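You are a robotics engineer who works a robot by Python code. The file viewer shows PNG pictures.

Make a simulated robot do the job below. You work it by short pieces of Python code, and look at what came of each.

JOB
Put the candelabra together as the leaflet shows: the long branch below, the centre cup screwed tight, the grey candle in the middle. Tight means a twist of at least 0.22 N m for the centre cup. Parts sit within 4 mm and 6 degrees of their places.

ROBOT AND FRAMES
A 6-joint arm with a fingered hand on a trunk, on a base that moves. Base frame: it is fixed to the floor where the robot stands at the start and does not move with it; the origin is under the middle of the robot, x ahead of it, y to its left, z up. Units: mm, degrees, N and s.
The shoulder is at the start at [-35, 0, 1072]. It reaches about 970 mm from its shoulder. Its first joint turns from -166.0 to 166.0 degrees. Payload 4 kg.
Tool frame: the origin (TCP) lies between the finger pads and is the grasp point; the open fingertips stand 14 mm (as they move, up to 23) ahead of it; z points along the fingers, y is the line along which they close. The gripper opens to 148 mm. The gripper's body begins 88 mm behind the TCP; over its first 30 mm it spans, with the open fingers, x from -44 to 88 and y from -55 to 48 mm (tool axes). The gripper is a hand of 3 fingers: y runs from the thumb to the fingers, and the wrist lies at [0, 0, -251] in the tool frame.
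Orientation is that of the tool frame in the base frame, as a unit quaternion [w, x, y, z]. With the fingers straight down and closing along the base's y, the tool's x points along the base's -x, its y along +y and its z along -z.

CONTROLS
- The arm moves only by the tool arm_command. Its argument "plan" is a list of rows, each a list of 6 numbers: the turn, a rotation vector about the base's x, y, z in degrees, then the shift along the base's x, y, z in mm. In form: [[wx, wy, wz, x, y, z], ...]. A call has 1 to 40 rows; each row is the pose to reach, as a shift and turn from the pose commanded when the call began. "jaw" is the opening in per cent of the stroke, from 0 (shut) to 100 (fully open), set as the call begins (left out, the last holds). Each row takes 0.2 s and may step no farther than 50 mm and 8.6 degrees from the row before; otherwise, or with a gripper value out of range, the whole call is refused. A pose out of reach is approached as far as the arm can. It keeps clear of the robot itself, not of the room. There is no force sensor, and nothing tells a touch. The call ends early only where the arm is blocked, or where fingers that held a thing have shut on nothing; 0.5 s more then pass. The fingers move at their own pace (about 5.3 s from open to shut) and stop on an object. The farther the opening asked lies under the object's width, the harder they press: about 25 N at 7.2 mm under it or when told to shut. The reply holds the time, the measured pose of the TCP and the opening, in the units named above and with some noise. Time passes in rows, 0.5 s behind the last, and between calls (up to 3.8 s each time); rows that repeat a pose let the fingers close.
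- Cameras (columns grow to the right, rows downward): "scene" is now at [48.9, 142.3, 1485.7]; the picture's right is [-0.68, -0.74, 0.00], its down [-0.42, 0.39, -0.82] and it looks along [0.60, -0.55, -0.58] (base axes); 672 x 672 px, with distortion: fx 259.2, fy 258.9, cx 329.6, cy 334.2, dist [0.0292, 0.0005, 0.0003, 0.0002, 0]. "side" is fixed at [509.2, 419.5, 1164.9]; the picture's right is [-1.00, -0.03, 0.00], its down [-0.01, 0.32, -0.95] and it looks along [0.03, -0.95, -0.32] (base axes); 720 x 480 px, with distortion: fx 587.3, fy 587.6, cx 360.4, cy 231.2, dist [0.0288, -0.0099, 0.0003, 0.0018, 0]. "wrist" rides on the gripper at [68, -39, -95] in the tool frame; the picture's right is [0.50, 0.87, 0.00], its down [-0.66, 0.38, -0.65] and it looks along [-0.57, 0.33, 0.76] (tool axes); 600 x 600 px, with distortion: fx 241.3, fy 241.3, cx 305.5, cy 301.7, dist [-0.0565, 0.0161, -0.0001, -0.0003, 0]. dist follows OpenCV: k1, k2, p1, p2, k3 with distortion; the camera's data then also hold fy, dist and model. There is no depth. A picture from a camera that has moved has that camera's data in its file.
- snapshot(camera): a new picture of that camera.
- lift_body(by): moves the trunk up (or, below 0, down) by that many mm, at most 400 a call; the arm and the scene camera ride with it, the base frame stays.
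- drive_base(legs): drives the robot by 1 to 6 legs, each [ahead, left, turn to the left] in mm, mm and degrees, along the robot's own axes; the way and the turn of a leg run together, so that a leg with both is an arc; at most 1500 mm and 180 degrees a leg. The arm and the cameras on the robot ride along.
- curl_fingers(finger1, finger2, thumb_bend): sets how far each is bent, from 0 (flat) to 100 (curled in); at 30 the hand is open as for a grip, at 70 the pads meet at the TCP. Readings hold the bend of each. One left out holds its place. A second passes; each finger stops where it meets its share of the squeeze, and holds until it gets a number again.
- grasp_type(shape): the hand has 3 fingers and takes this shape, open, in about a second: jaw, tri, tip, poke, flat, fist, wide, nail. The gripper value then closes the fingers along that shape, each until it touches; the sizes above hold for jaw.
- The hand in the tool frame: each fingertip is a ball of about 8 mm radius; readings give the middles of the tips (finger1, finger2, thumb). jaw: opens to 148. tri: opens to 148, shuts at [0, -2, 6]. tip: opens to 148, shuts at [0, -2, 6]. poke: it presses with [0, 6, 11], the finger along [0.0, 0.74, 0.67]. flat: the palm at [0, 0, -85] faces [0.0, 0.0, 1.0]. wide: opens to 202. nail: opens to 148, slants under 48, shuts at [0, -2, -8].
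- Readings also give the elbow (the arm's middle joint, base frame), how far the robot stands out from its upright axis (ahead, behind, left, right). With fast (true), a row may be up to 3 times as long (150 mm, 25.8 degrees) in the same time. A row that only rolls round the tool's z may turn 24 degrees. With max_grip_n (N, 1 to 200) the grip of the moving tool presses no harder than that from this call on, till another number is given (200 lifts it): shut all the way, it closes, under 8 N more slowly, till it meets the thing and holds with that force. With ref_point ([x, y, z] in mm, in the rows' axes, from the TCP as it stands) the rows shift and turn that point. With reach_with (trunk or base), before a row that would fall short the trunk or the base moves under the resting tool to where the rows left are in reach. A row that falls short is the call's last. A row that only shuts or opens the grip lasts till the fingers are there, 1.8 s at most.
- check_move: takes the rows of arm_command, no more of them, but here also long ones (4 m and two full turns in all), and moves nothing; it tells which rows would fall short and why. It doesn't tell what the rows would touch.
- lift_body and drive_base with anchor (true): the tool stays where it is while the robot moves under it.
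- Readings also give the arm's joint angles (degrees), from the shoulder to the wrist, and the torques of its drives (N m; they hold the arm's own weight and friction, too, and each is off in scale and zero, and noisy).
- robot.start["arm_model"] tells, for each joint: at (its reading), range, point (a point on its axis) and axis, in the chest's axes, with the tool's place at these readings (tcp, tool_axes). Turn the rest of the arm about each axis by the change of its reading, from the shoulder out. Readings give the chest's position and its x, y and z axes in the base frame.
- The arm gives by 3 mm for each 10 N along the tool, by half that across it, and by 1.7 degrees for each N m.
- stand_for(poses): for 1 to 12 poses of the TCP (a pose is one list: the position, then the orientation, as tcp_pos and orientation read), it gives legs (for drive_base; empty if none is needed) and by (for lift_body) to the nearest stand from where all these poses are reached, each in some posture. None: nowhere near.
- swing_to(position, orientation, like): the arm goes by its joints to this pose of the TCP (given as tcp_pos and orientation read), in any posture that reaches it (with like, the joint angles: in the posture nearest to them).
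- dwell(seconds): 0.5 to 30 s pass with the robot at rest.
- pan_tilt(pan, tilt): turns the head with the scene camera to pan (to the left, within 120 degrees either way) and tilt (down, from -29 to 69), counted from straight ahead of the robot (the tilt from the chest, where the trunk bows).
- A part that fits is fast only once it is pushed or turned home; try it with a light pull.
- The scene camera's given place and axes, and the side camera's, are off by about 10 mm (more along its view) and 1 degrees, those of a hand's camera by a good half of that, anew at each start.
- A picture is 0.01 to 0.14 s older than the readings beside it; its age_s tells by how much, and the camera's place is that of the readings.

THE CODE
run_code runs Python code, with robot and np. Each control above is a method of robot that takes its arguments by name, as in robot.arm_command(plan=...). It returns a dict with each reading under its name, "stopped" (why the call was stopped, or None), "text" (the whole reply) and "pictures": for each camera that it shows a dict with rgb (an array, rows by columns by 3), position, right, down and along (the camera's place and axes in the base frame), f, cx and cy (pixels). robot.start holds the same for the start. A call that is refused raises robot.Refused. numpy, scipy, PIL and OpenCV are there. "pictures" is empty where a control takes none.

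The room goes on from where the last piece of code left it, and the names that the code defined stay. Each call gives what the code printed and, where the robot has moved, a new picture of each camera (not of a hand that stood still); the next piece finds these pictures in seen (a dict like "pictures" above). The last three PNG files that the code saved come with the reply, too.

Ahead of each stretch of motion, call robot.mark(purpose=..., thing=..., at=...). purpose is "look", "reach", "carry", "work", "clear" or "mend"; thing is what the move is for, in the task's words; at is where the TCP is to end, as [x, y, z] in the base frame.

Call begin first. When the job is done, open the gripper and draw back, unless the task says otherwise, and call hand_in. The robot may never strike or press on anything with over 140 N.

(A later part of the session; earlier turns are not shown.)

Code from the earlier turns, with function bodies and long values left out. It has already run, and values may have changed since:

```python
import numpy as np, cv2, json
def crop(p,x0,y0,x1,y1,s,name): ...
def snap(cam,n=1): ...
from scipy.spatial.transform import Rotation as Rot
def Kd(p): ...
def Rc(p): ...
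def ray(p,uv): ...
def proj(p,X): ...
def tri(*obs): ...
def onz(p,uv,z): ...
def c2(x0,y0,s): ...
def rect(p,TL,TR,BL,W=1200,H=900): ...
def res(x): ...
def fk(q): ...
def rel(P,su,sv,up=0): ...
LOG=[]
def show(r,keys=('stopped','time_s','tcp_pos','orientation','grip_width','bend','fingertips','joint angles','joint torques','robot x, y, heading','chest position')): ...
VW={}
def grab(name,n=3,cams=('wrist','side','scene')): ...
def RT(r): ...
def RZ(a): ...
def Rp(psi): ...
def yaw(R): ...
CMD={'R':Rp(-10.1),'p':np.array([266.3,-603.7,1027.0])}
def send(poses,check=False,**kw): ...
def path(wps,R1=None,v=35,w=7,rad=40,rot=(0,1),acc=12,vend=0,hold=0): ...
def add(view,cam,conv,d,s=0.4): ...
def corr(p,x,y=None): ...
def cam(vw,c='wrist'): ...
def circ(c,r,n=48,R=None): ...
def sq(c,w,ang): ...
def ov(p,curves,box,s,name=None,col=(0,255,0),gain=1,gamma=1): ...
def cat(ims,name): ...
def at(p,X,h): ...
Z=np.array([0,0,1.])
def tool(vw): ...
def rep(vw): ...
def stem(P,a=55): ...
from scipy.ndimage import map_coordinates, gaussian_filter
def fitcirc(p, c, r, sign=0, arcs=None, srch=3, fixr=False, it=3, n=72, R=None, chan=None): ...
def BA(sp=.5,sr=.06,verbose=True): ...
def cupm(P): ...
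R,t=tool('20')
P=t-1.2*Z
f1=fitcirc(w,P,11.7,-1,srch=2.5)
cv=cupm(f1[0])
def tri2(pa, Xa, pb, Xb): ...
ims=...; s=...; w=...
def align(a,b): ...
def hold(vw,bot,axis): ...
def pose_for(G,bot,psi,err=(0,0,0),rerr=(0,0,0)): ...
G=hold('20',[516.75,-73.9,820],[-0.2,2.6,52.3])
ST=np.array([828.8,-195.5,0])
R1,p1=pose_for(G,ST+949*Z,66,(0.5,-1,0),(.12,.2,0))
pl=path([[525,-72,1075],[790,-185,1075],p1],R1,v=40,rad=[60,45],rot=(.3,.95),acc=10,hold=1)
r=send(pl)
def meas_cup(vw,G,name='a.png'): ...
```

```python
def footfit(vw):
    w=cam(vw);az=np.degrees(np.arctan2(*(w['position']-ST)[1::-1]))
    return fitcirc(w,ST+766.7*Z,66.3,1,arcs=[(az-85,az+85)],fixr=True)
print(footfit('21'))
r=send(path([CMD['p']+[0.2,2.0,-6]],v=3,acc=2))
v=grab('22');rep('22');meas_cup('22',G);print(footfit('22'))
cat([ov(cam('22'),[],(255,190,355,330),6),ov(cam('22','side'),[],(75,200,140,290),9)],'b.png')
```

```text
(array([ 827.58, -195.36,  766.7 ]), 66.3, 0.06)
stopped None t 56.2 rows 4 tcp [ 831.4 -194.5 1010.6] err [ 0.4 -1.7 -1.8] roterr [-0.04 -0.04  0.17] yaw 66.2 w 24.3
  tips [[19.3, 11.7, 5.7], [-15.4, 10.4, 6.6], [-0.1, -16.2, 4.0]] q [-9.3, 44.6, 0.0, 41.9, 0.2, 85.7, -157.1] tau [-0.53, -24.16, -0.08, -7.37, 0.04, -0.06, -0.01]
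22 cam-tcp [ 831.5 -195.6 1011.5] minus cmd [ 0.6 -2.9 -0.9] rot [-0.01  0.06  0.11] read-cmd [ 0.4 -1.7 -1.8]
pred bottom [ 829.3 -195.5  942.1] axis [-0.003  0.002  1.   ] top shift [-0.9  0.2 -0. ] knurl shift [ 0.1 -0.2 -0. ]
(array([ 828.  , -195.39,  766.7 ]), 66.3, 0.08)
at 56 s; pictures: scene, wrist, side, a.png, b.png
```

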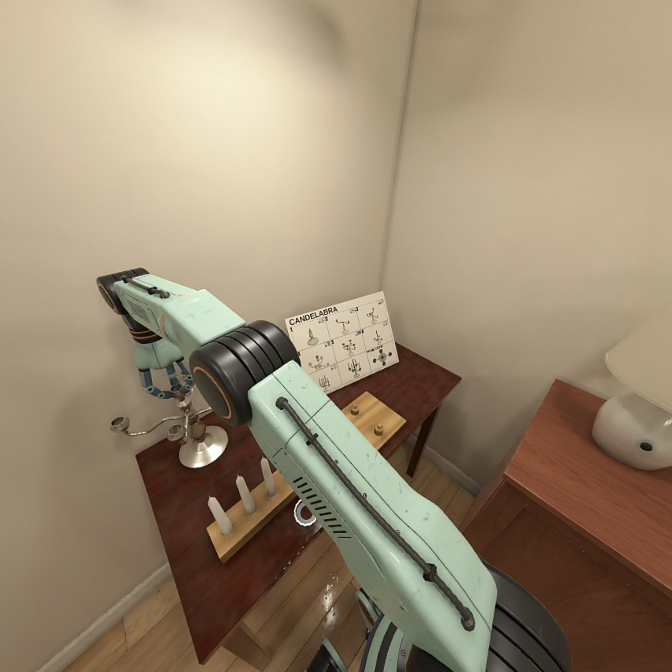

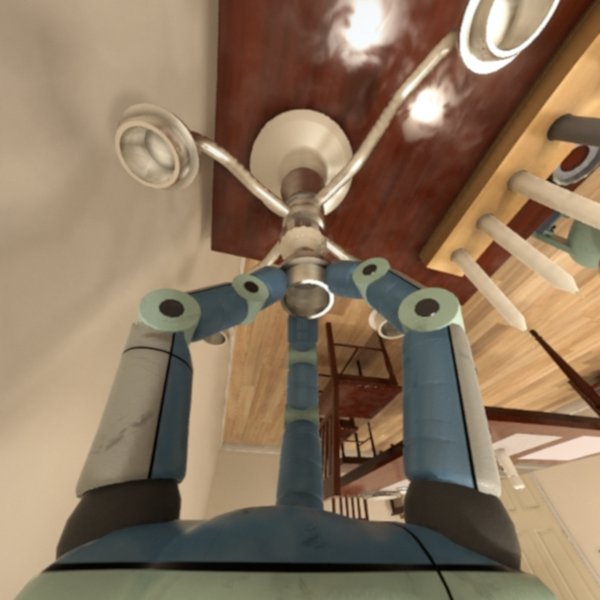

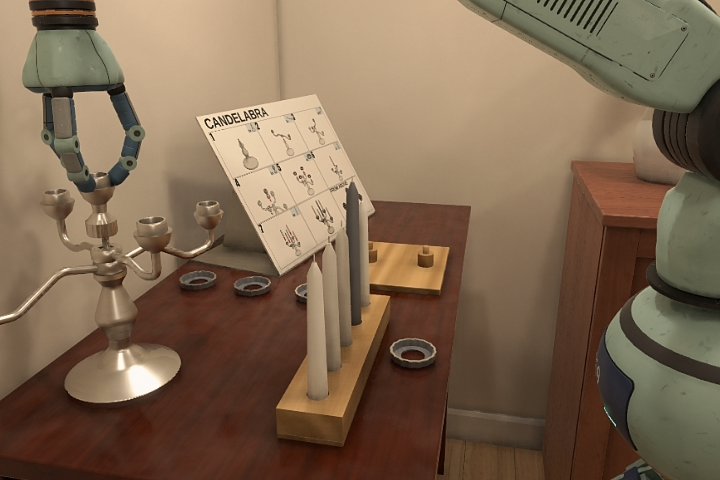

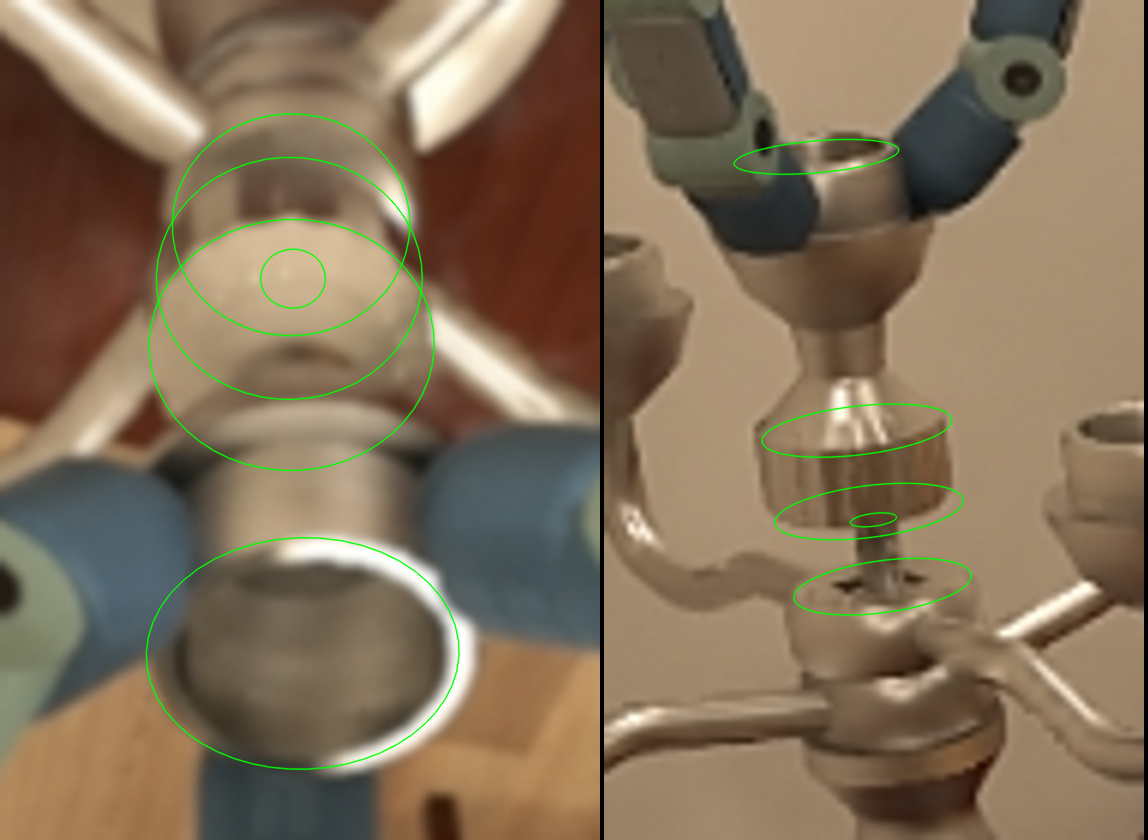

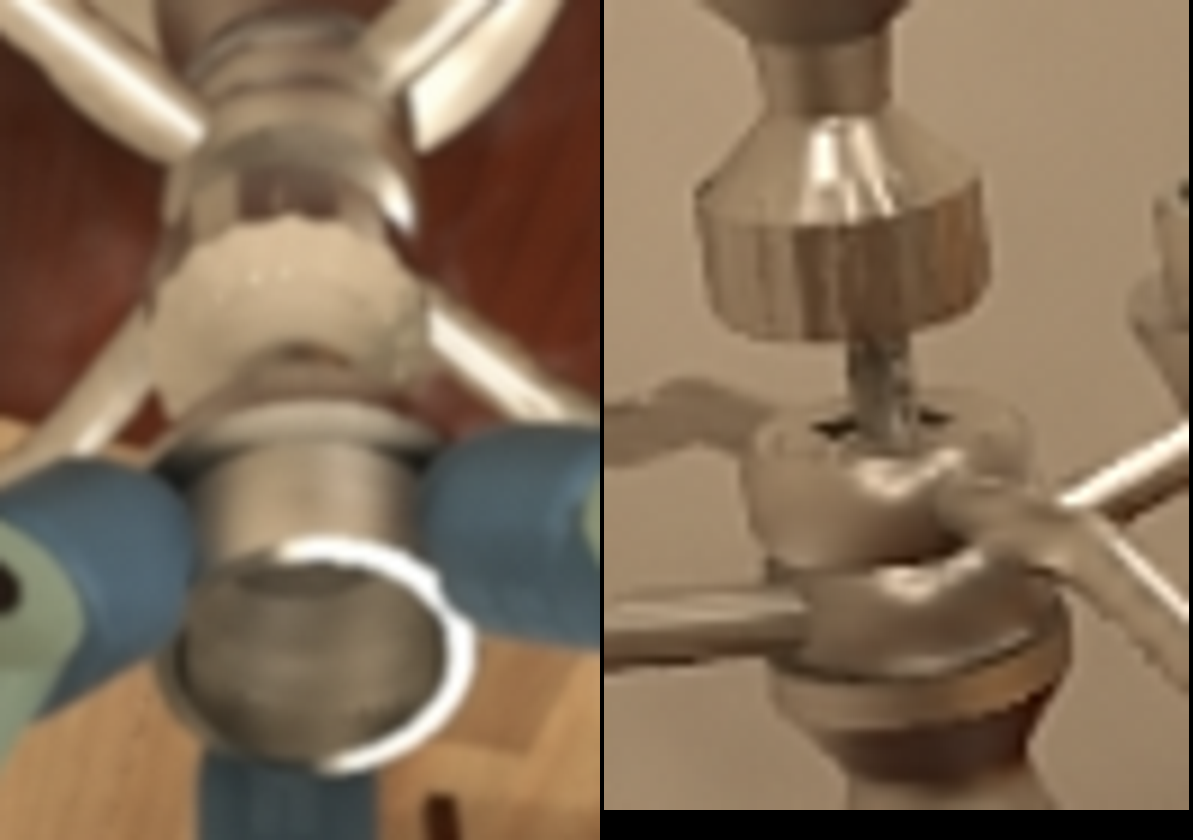

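```python
def ortho(p,base,z0,z1,hw=30,s=10,gamma=1,gain=1,grid=5,mark=()):
    # view rectified on the upright plane through 'base' that faces the camera
    d=np.array(base[:2],float)-p['position'][:2];d/=np.linalg.norm(d);rgt=np.array([d[1],-d[0],0])
    xs=np.arange(-hw,hw,1/s);zs=np.arange(z1,z0,-1/s);xx,zz=np.meshgrid(xs,zs)
    X=np.array([base[0],base[1],0])+xx[...,None]*rgt+zz[...,None]*Z
    m=proj(p,X.reshape(-1,3)).reshape(*xx.shape,2).astype(np.float32)
    im=cv2.remap(np.asarray(p['rgb'],np.float32),m[...,0],m[...,1],cv2.INTER_CUBIC)
    im=(255*np.clip(im*gain/255,0,1)**gamma).astype(np.uint8)
    im[::4,int(hw*s)]=(0,255,0)
    for x in mark: im[::8,int((hw+x)*s)]=(0,255,255);im[::8,int((hw-x)*s)]=(0,255,255)
    for z in np.arange(np.ceil(z0/10)*10,z1,10):
        y=int((z1-z)*s);cv2.line(im,(0,y),(12,y),(0,255,0));cv2.putText(im,str(int(z)),(14,y+4),0,.4,(0,255,0))
    return im
def edges(p,base,z,r,c=0,srch=3,dz=1.5):
    d=np.array(base[:2],float)-p['position'][:2];d/=np.linalg.norm(d);rgt=np.array([d[1],-d[0],0]);out=[]
    for sg in(-1,1):
        xs=c+sg*r+np.arange(-srch,srch,.05);xx,zz=np.meshgrid(xs,np.linspace(z-dz,z+dz,9))
        uv=proj(p,(np.array([base[0],base[1],0])+xx[...,None]*rgt+zz[...,None]*Z).reshape(-1,3))
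        I=np.array([map_coordinates(np.asarray(p['rgb'],float)[...,k],[uv[:,1],uv[:,0]],order=3,mode='nearest').reshape(xx.shape).mean(0) for k in range(3)])
        g=np.linalg.norm(np.gradient(I,axis=1),axis=0);out.append(xs[g.argmax()])
    return round(np.mean(out),2),round((out[1]-out[0])/2,2)
for vw in('21','22'):
    s=cam(vw,'side');zb=tool(vw)[1][2]-69.4
    print(vw,'pin',edges(s,ST,934,4,0,2),'collar',edges(s,ST,896,18.3,0,2),'knurl',edges(s,ST,zb+9,16.5,-1,3,3),'neck',edges(s,ST,zb+31,7.5,0,3),'bowl',edges(s,ST,zb+47,16,0,3))
cat([ortho(cam('21','side'),ST,915,1030,28,8,mark=(4,16.5)),ortho(cam('22','side'),ST,915,1030,28,8,mark=(4,16.5)),ortho(cam('22'),ST,880,1040,28,6,mark=(4,16.5))],'a.png')
```

```text
21 pin (np.float64(-0.07), np.float64(3.72)) collar (np.float64(0.1), np.float64(17.9)) knurl (np.float64(0.92), np.float64(16.18)) neck (np.float64(0.92), np.float64(7.28)) bowl (np.float64(1.22), np.float64(16.08))
22 pin (np.float64(0.03), np.float64(3.78)) collar (np.float64(0.13), np.float64(17.88)) knurl (np.float64(-1.65), np.float64(16.25)) neck (np.float64(-1.15), np.float64(7.45)) bowl (np.float64(-0.93), np.float64(15.58))
at 56 s; pictures: a.png
```

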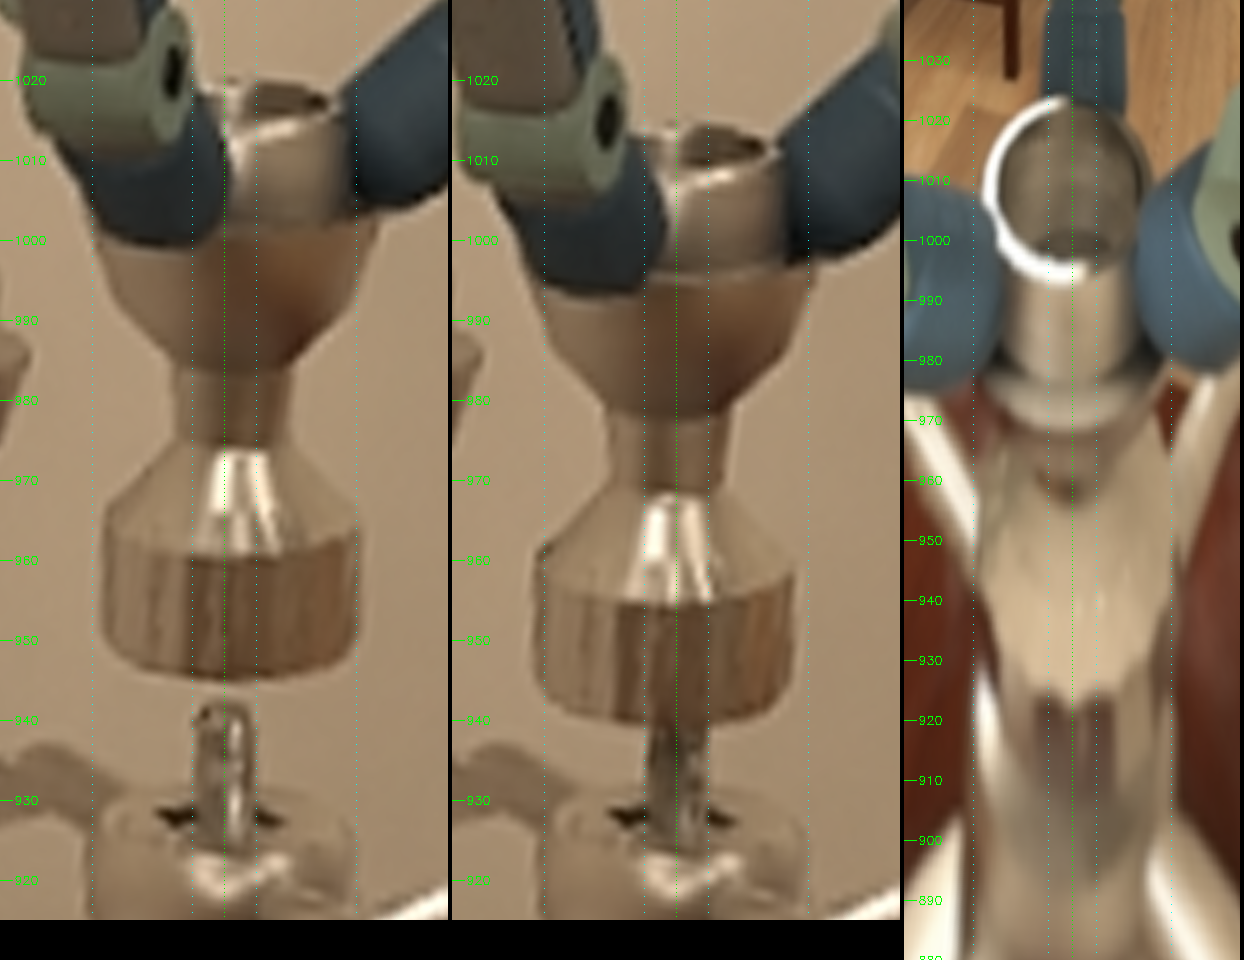

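```python
v=grab('23');rep('23');print(v['side']['age_s'],v['wrist']['age_s'],VW['22']['side']['age_s'],VW['22']['wrist']['age_s'])
for vw in('22','23'):
    s=cam(vw,'side');zb=tool(vw)[1][2]-69.4
    print(vw,'knurl',edges(s,ST,zb+9,16.5,-1,3,3),'neck',edges(s,ST,zb+31,7.5,0,3),footfit(vw))
cat([ortho(cam('21'),ST,840,1040,28,5,mark=(4,16.5)),ortho(cam('23'),ST,840,1040,28,5,mark=(4,16.5)),ortho(cam('23','scene'),ST,840,1040,40,5,mark=(4,16.5))],'a.png')
print([ (l['time_s'],l['chest position']) for l in LOG[-8:]])
```

```text
23 cam-tcp [ 831.5 -195.6 1011.5] minus cmd [ 0.6 -2.9 -0.9] rot [-0.01  0.06  0.11] read-cmd [ 0.4 -1.7 -1.8]
0.102 0.044 0.102 0.044
22 knurl (np.float64(-1.65), np.float64(16.25)) neck (np.float64(-1.15), np.float64(7.45)) (array([ 828.  , -195.39,  766.7 ]), 66.3, 0.08)
23 knurl (np.float64(-1.65), np.float64(16.25)) neck (np.float64(-1.18), np.float64(7.43)) (array([ 827.98, -195.39,  766.7 ]), 66.3, 0.09)
[(40.0, [137.1, -180.1, 1078.3]), (41.4, [136.8, -180.1, 1078.2]), (46.0, [136.9, -180.0, 1078.2]), (47.8, [136.9, -180.1, 1078.2]), (49.6, [136.9, -180.1, 1078.2]), (51.1, [136.9, -180.1, 1078.2]), (55.2, [137.0, -180.1, 1078.3]), (56.2, [137.0, -180.1, 1078.2])]
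at 56 s; pictures: a.png
```

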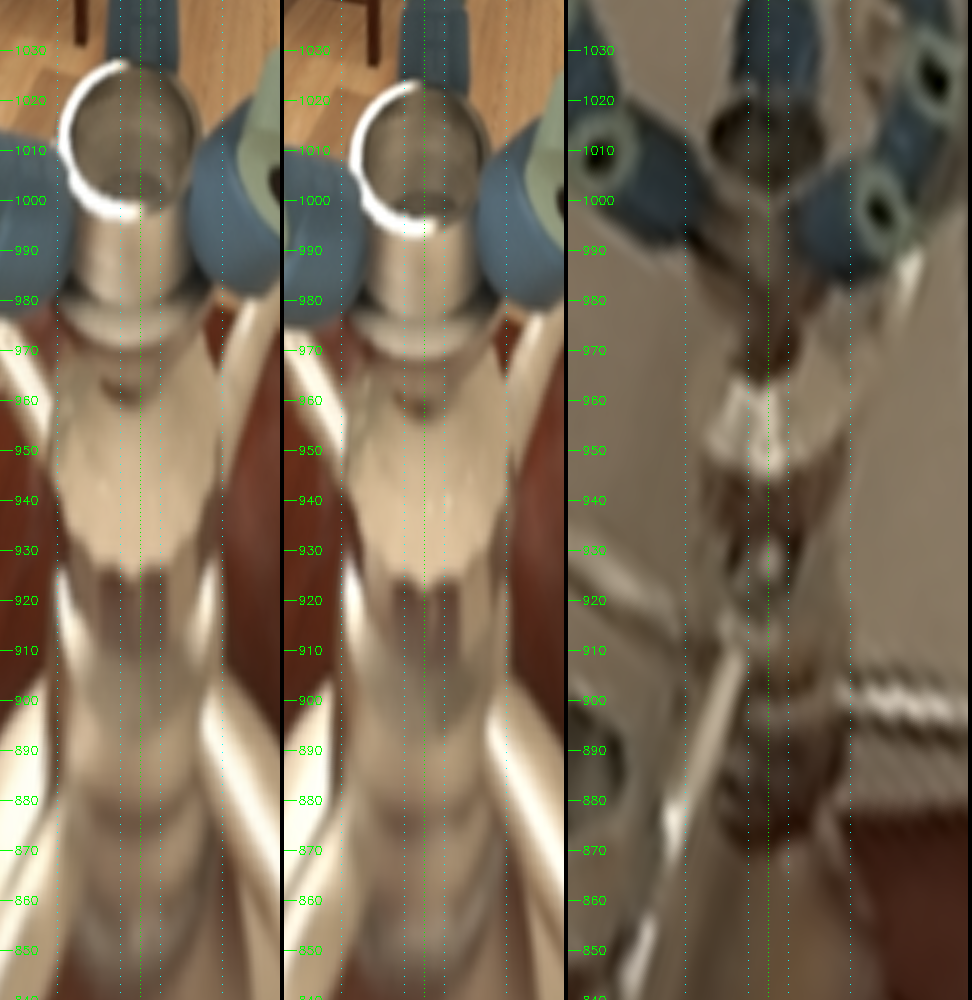

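```python
p0=CMD['p'].copy()
r=send([(CMD['R'],p0+[-1.0,-0.7,-dz]) for dz in (0.7,1.8,3.2,4.8,6.4,8,9)])
v=grab('24');rep('24')
def cupside(vw):
    s=cam(vw,'side');zb=tool(vw)[1][2]-69
    print(vw,'knurl',edges(s,ST,zb+9,16.3,0,3,3),'neck',edges(s,ST,zb+31,7.5,0,3),'bowl',edges(s,ST,zb+47,16,0,3),footfit(vw))
cupside('24')
cat([ortho(cam('24','side'),ST,905,1020,28,8,mark=(4,16.5)),ov(cam('24'),[],(255,190,355,330),6)],'a.png')
```

```text
stopped None t 57.8 rows 7 tcp [ 830.4 -193.8 1004. ] err [ 0.4 -0.3  0.6] roterr [-0.01  0.11  0.17] yaw 66.2 w 24.3
  tips [[19.3, 12.2, 4.9], [-15.4, 10.4, 6.6], [-0.1, -16.2, 4.0]] q [-9.3, 44.5, 0.0, 43.3, 0.2, 84.6, -157.1] tau [-0.18, -23.48, -0.28, -7.31, -0.03, -0.56, -0.03]
24 cam-tcp [ 830.  -194.9 1003.7] minus cmd [ 0.1 -1.4  0.3] rot [0.01 0.23 0.13] read-cmd [ 0.4 -0.3  0.6]
24 knurl (np.float64(-0.5), np.float64(16.3)) neck (np.float64(-0.23), np.float64(7.57)) bowl (np.float64(-0.18), np.float64(15.98)) (array([ 827.27, -195.21,  766.7 ]), 66.3, 0.1)
at 58 s; pictures: scene, wrist, side, a.png
```

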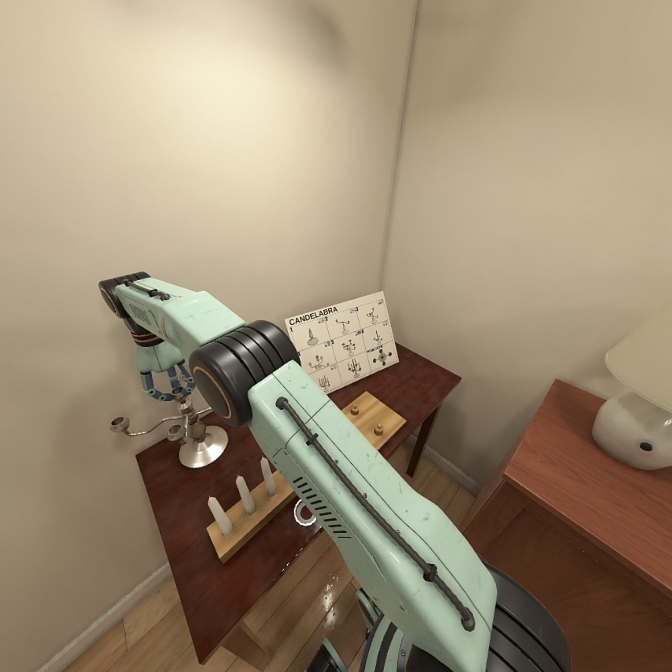

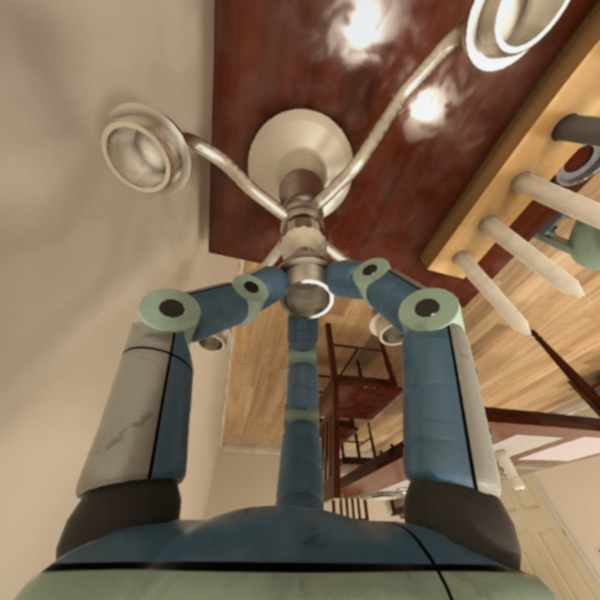

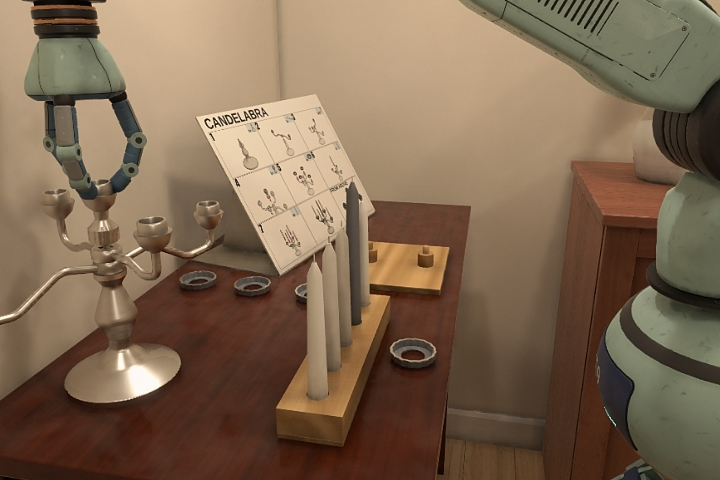

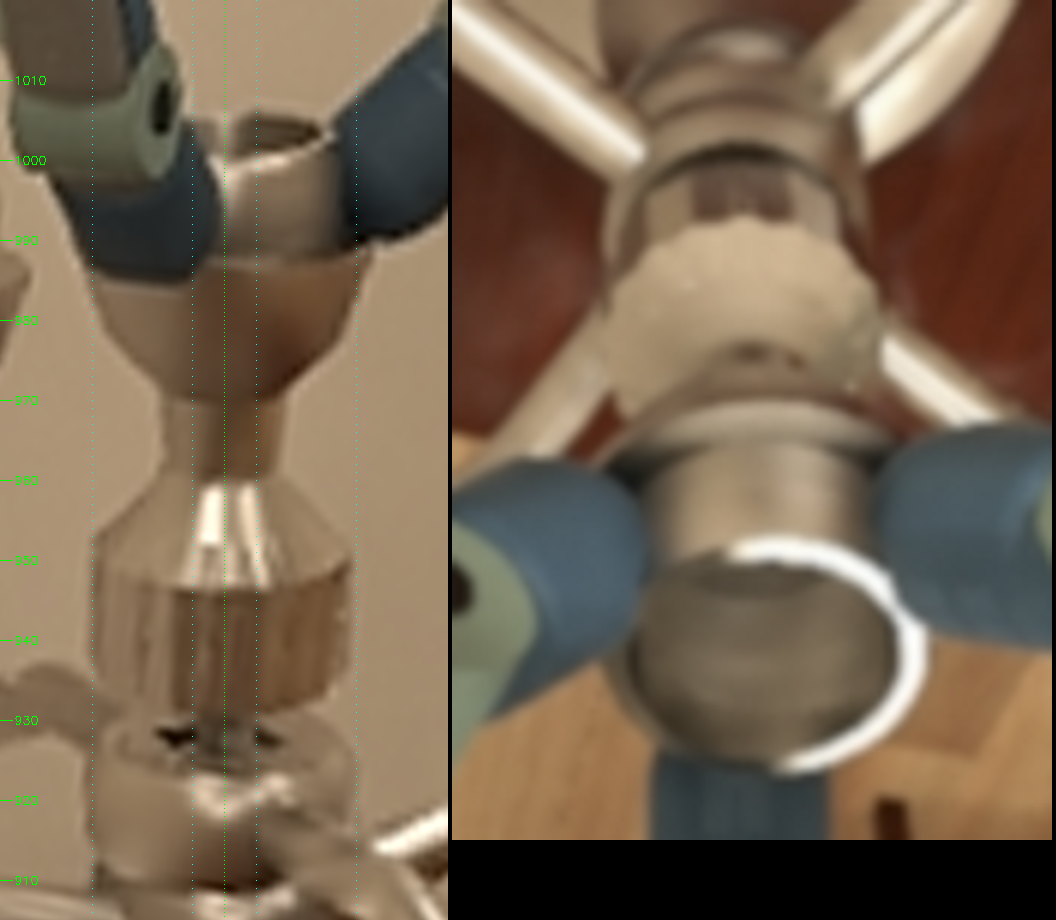

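```python
p0=CMD['p'].copy()
r=send([(CMD['R'],p0+[-0.6,0,-dz]) for dz in (1.2,2.5,3.7,4.5)])
v=grab('25');rep('25');cupside('25')
cat([ortho(cam('24','side'),ST,905,1020,28,8,mark=(4,16.5)),ortho(cam('25','side'),ST,905,1020,28,8,mark=(4,16.5))],'a.png')
```

```text
stopped None t 58.8 rows 4 tcp [ 830.3 -194.8  999.7] err [ 0.9 -1.3  0.8] roterr [0.05 0.02 0.17] yaw 66.2 w 24.7
  tips [[19.3, 12.2, 4.9], [-15.8, 8.7, 6.0], [-0.5, -17.8, 3.2]] q [-9.3, 44.4, 0.0, 44.1, 0.2, 83.8, -157.1] tau [-0.28, -20.53, -0.53, -5.23, 0.09, 0.23, 0.01]
25 cam-tcp [ 829.4 -195.1  999. ] minus cmd [-0.  -1.6  0.1] rot [0.02 0.13 0.09] read-cmd [ 0.9 -1.3  0.8]
25 knurl (np.float64(-0.13), np.float64(16.28)) neck (np.float64(-0.23), np.float64(7.28)) bowl (np.float64(0.12), np.float64(16.08)) (array([ 827.14, -195.35,  766.7 ]), 66.3, 0.06)
at 59 s; pictures: scene, wrist, side, a.png
```

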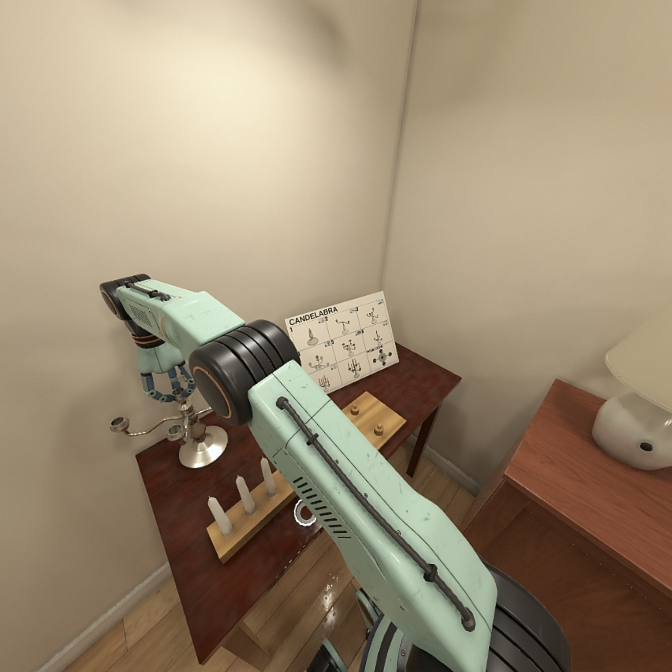

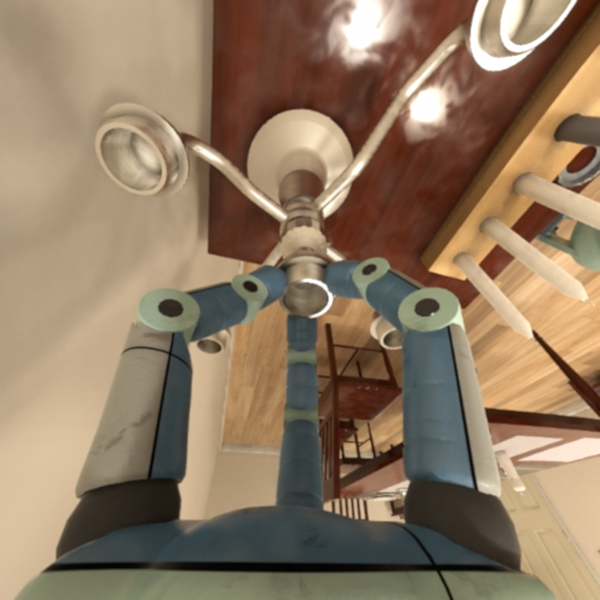

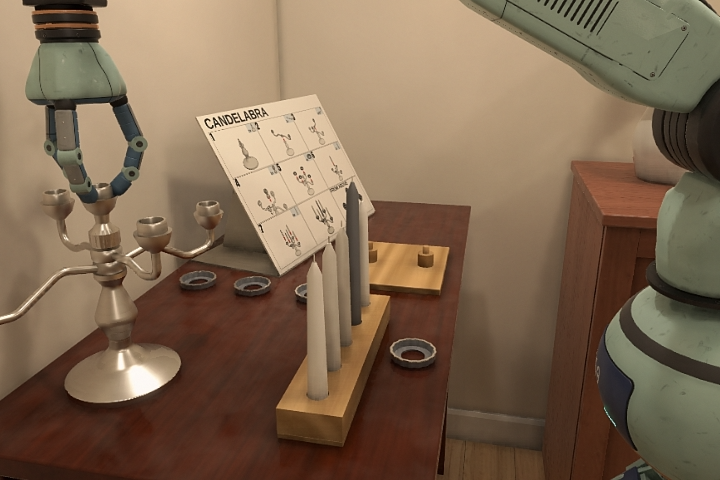

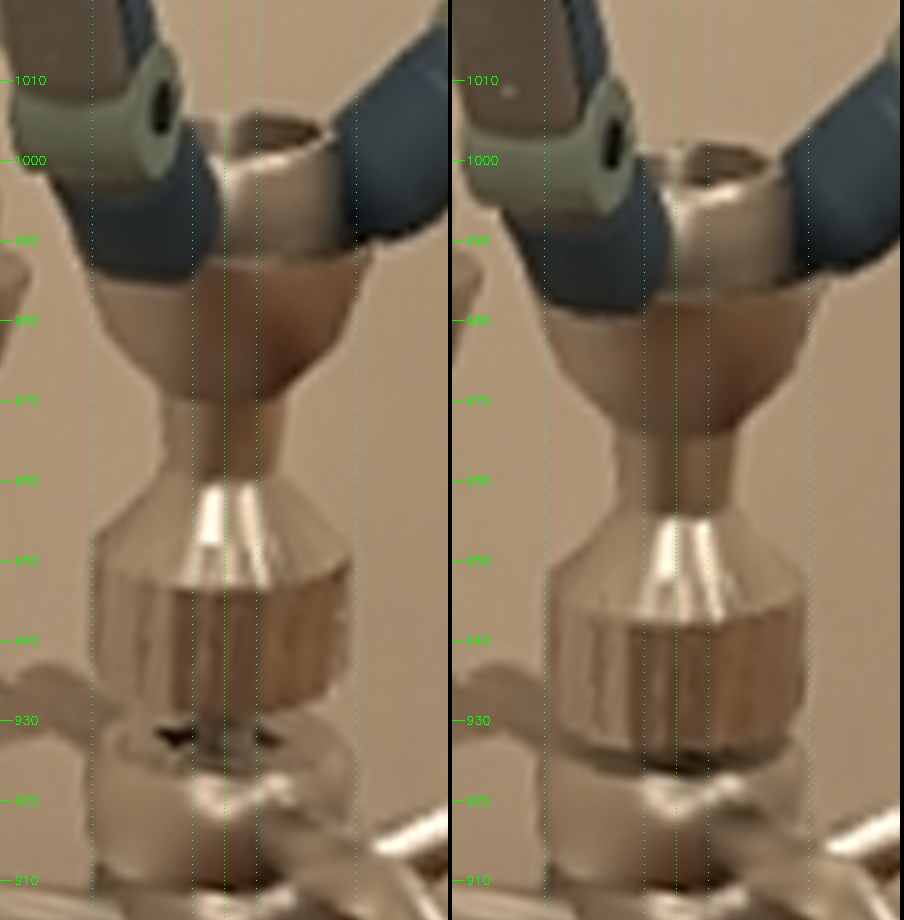

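```python
AX=(CMD['p']+CMD['R']@G['b']).copy();print(AX)
def turn(deg,dz,step=8.4,shift=(0,0,0),**kw):
    n=int(np.ceil(abs(deg)/step));out=[]
    for i in range(1,n+1):
        M=RZ(deg*i/n);p=AX+M@(CMD['p']-AX);p[2]=CMD['p'][2]+dz*i/n;out.append((M@CMD['R'],p+np.array(shift)*i/n))
    AX[:]+=np.array(shift)
    return send(out,**kw)
def shift_px(a,b,box):
    x0,y0,x1,y1=box;A_=np.asarray(a['rgb'],np.float32).mean(2)[y0:y1,x0:x1];B_=np.asarray(b['rgb'],np.float32).mean(2)[y0:y1,x0:x1]
    hp=lambda I:I-cv2.GaussianBlur(I,(0,0),3)
    M=np.eye(2,3,dtype=np.float32)
    try: cc,M=cv2.findTransformECC(hp(A_),hp(B_),M,cv2.MOTION_TRANSLATION,(3,100,1e-5),None,3)
    except Exception as e: return None
    return M[:,2].round(2),round(cc,2)
def knurlz(vw):
    im=ortho(cam(vw,'side'),ST,934,950,6,10).astype(float).mean(2)[:,62:115].mean(1);g=-np.gradient(gaussian_filter(im,2));return round(950-g.argmax()/10,1)
def status(vw): print(vw,'knurl edge z',knurlz(vw),'near cup shift px',shift_px(VW['25']['side'],VW[vw]['side'],(132,212,175,262)),'foot',shift_px(VW['25']['side'],VW[vw]['side'],(60,345,190,410)))
robot.mark(purpose='work',thing='centre cup',at=[829,-195,996])
status('25')
r=turn(-100,-0.5,shift=(0,-0.7,0))
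v=grab('26');rep('26');cupside('26');status('26')
cat([ortho(cam('25','side'),ST,905,1020,28,8),ortho(cam('26','side'),ST,905,1020,28,8)],'a.png')
```

```text
[ 827.14228068 -193.34536841  929.49137915]
25 knurl edge z 942.2 near cup shift px (array([-0.,  0.], dtype=float32), 1.0) foot (array([-0.,  0.], dtype=float32), 1.0)
stopped None t 61.6 rows 12 tcp [ 827.2 -197.8  999.9] err [ 0.6 -1.6  1.5] roterr [ 0.11 -0.05  0.03] yaw -34.0 w 24.7
  tips [[19.3, 12.2, 4.9], [-15.5, 10.0, 6.2], [0.1, -17.1, 4.8]] q [-9.0, 39.4, 0.0, 53.8, 0.0, 75.0, -57.3] tau [-1.05, -19.68, -0.21, -4.73, 0.41, 0.48, 0.04]
26 cam-tcp [ 828.7 -196.9  999.6] minus cmd [ 2.1 -0.7  1.2] rot [ 0.12 -0.33  0.1 ] read-cmd [ 0.6 -1.6  1.5]
26 knurl (np.float64(-0.13), np.float64(16.23)) neck (np.float64(-0.23), np.float64(7.33)) bowl (np.float64(0.02), np.float64(16.27)) (array([ 829.63, -194.56,  766.7 ]), 66.3, 0.06)
26 knurl edge z 941.9 near cup shift px (array([ 0.03, -0.01], dtype=float32), 1.0) foot (array([0.03, 0.  ], dtype=float32), 1.0)
at 62 s; pictures: scene, wrist, side, a.png
```

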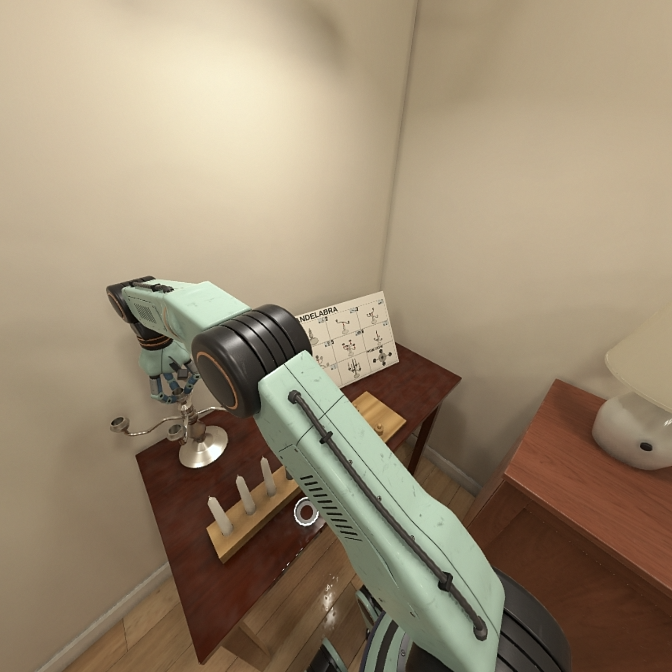

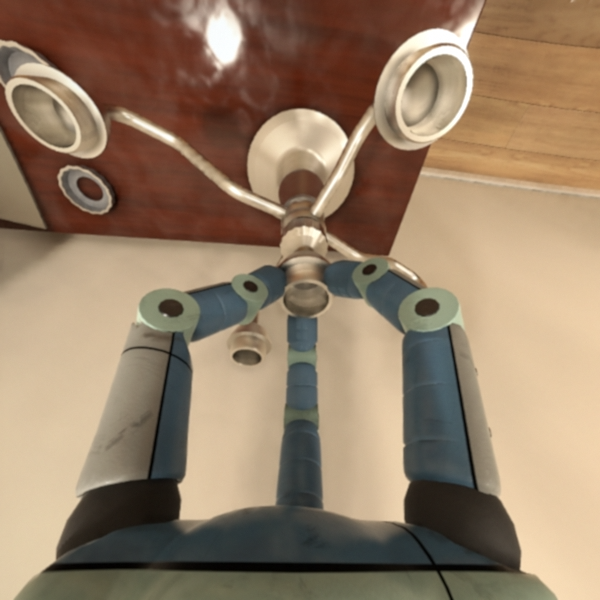

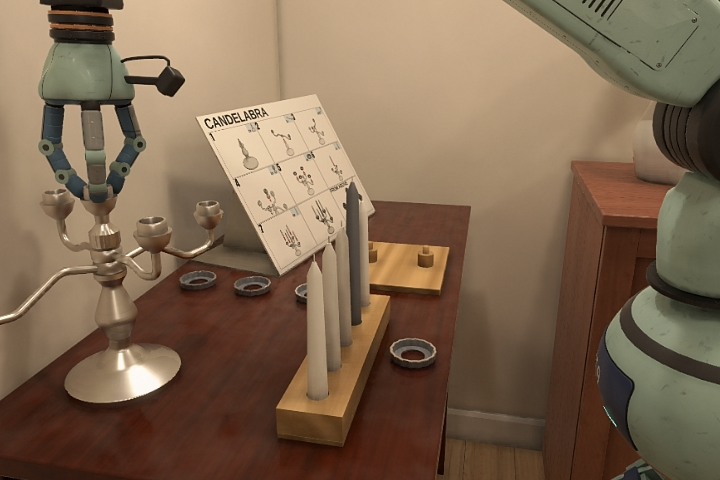

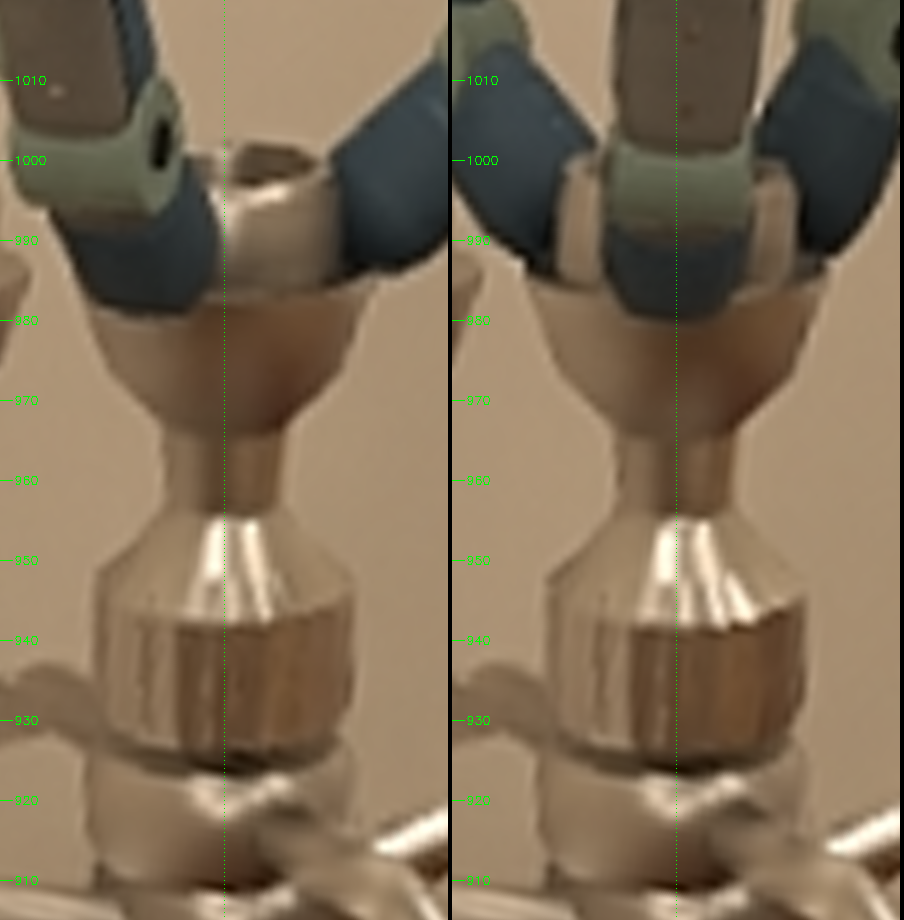

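```python
r=turn(-216,-0.5,shift=(0.6,-0.5,0))
v=grab('27');rep('27');cupside('27');status('27')
cat([ortho(cam('25','side'),ST,905,1020,28,8),ortho(cam('27','side'),ST,905,1020,28,8)],'a.png')
```

```text
stopped None t 67.1 rows 26 tcp [ 828.  -192.1 1000.2] err [-1.4  1.   2.3] roterr [-0.23  0.1   0.21] yaw 110.2 w 24.2
  tips [[19.3, 12.2, 4.9], [-15.5, 10.0, 6.2], [-0.6, -16.4, 5.9]] q [-10.2, 45.1, 0.0, 43.1, -1.9, 84.9, 160.0] tau [-0.19, -19.9, -0.73, -6.01, -0.35, -0.17, 0.01]
27 cam-tcp [ 829.  -194.3  997.9] minus cmd [-0.5 -1.2  0. ] rot [-0.24  0.07  0.16] read-cmd [-1.4  1.   2.3]
27 knurl (np.float64(-0.1), np.float64(16.35)) neck (np.float64(-0.25), np.float64(7.3)) bowl (np.float64(-0.05), np.float64(16.05)) (array([ 827.34, -196.38,  766.7 ]), 66.3, 0.12)
27 knurl edge z 941.3 near cup shift px (array([ 0.02, -0.01], dtype=float32), 0.99) foot (array([-0.03,  0.01], dtype=float32), 1.0)
at 67 s; pictures: scene, wrist, side, a.png
```

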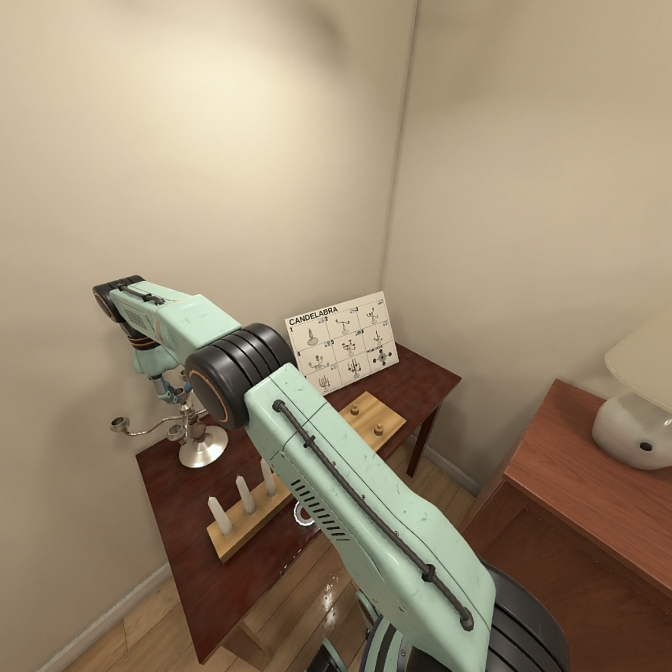

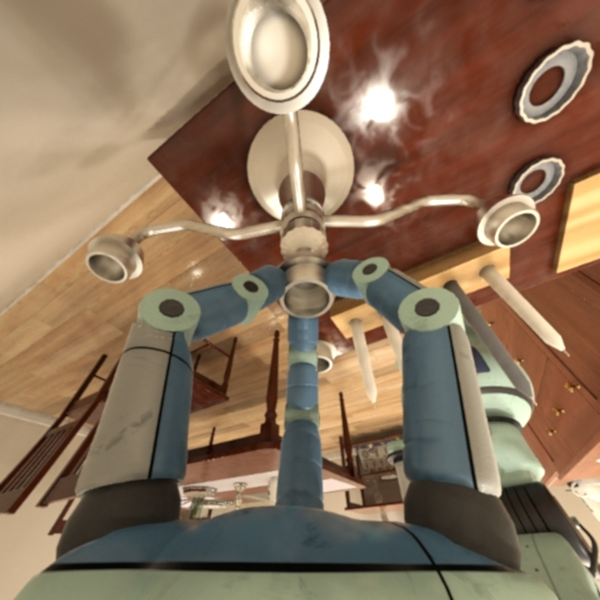

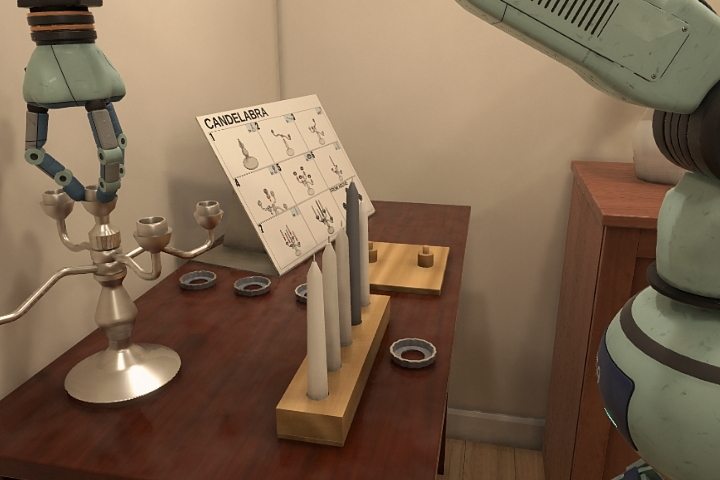

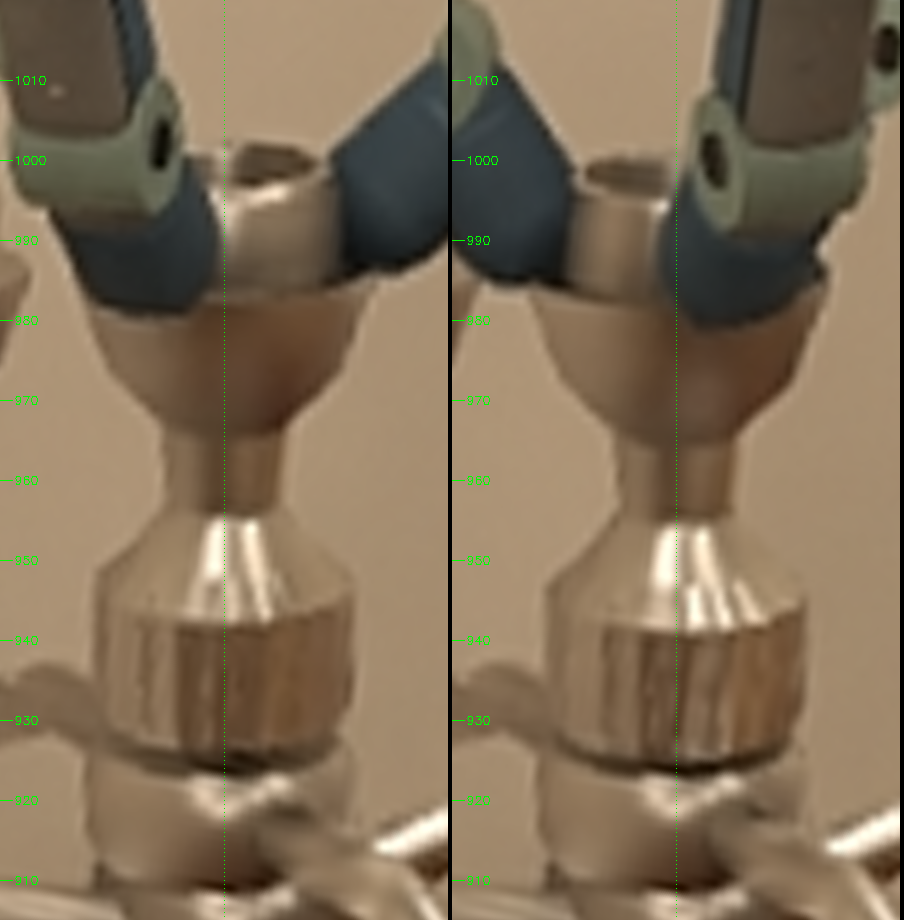

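```python
def send_cum(poses,**kw):
    # rows may exceed half a turn in total
    return send(poses,**kw)
PSI=-250
r=send([(CMD['R'],CMD['p']+[0,0,0.5])],jaw=31)
pc=np.array([828.0,-194.4,998.3])
seq=[(Rp(PSI+7),pc)]+[(Rp(a),pc) for a in np.linspace(PSI+7,70,15)[1:]]
print(send(seq,check=True))
r=send(seq);PSI=70
v=grab('28');rep('28');status('28')
w=cam('28');print(fitcirc(w,ST+997*Z,11.7,-1,srch=2))
cat([ortho(cam('28','side'),ST,905,1020,45,7),ov(w,[],(225,200,385,360),5)],'a.png')
```

```text
stopped None t 68.6 rows 1 tcp [ 829.7 -194.4  997.2] err [ 0.3 -1.3 -1.2] roterr [-0.05 -0.03 -0.21] yaw 109.8 w 47.3
  tips [[27.0, 16.3, 5.5], [-27.4, 16.2, 6.0], [-0.1, -30.8, 6.7]] q [-10.0, 45.1, 0.0, 43.2, -1.6, 84.6, 160.2] tau [-0.75, -23.5, -0.28, -7.48, -0.03, 0.05, 0.02]
would fall short: row 9, 10, 11, 12, 13, 14, 15 (row 9: joint 6 at its end (1 is at the shoulder); short by 2.0 mm and 161.0 degrees; another posture of the arm reaches the last pose; with reach_with the robot looks for a place from which the rows are in reach)
fingertips at the last pose, as now bent (base frame): [[804.0, -215.0, 992.0], [823.0, -165.0, 992.0], [858.0, -206.0, 992.0]]
stopped None t 72.1 rows 15 tcp [ 828.4 -195.4  999. ] err [ 0.4 -1.   0.7] roterr [0.   0.   0.05] yaw 70.0 w 46.9
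  tips [[27.0, 16.3, 5.5], [-27.4, 16.2, 6.0], [-0.1, -30.8, 6.7]] q [-9.9, 41.8, 0.0, 49.5, -1.6, 79.2, -160.2] tau [-0.29, -22.65, -0.48, -7.12, 0.02, 0.09, 0.05]
28 cam-tcp [ 829.3 -197.2  998.2] minus cmd [ 1.3 -2.8 -0.1] rot [ 0.09  0.02 -0.02] read-cmd [ 0.4 -1.   0.7]
28 knurl edge z 948.3 near cup shift px (array([-0.01,  0.01], dtype=float32), 1.0) foot (array([-0.03,  0.01], dtype=float32), 1.0)
(array([ 828.16, -195.07,  997.  ]), np.float64(11.97), 0.07)
at 72 s; pictures: scene, wrist, side, a.png
```

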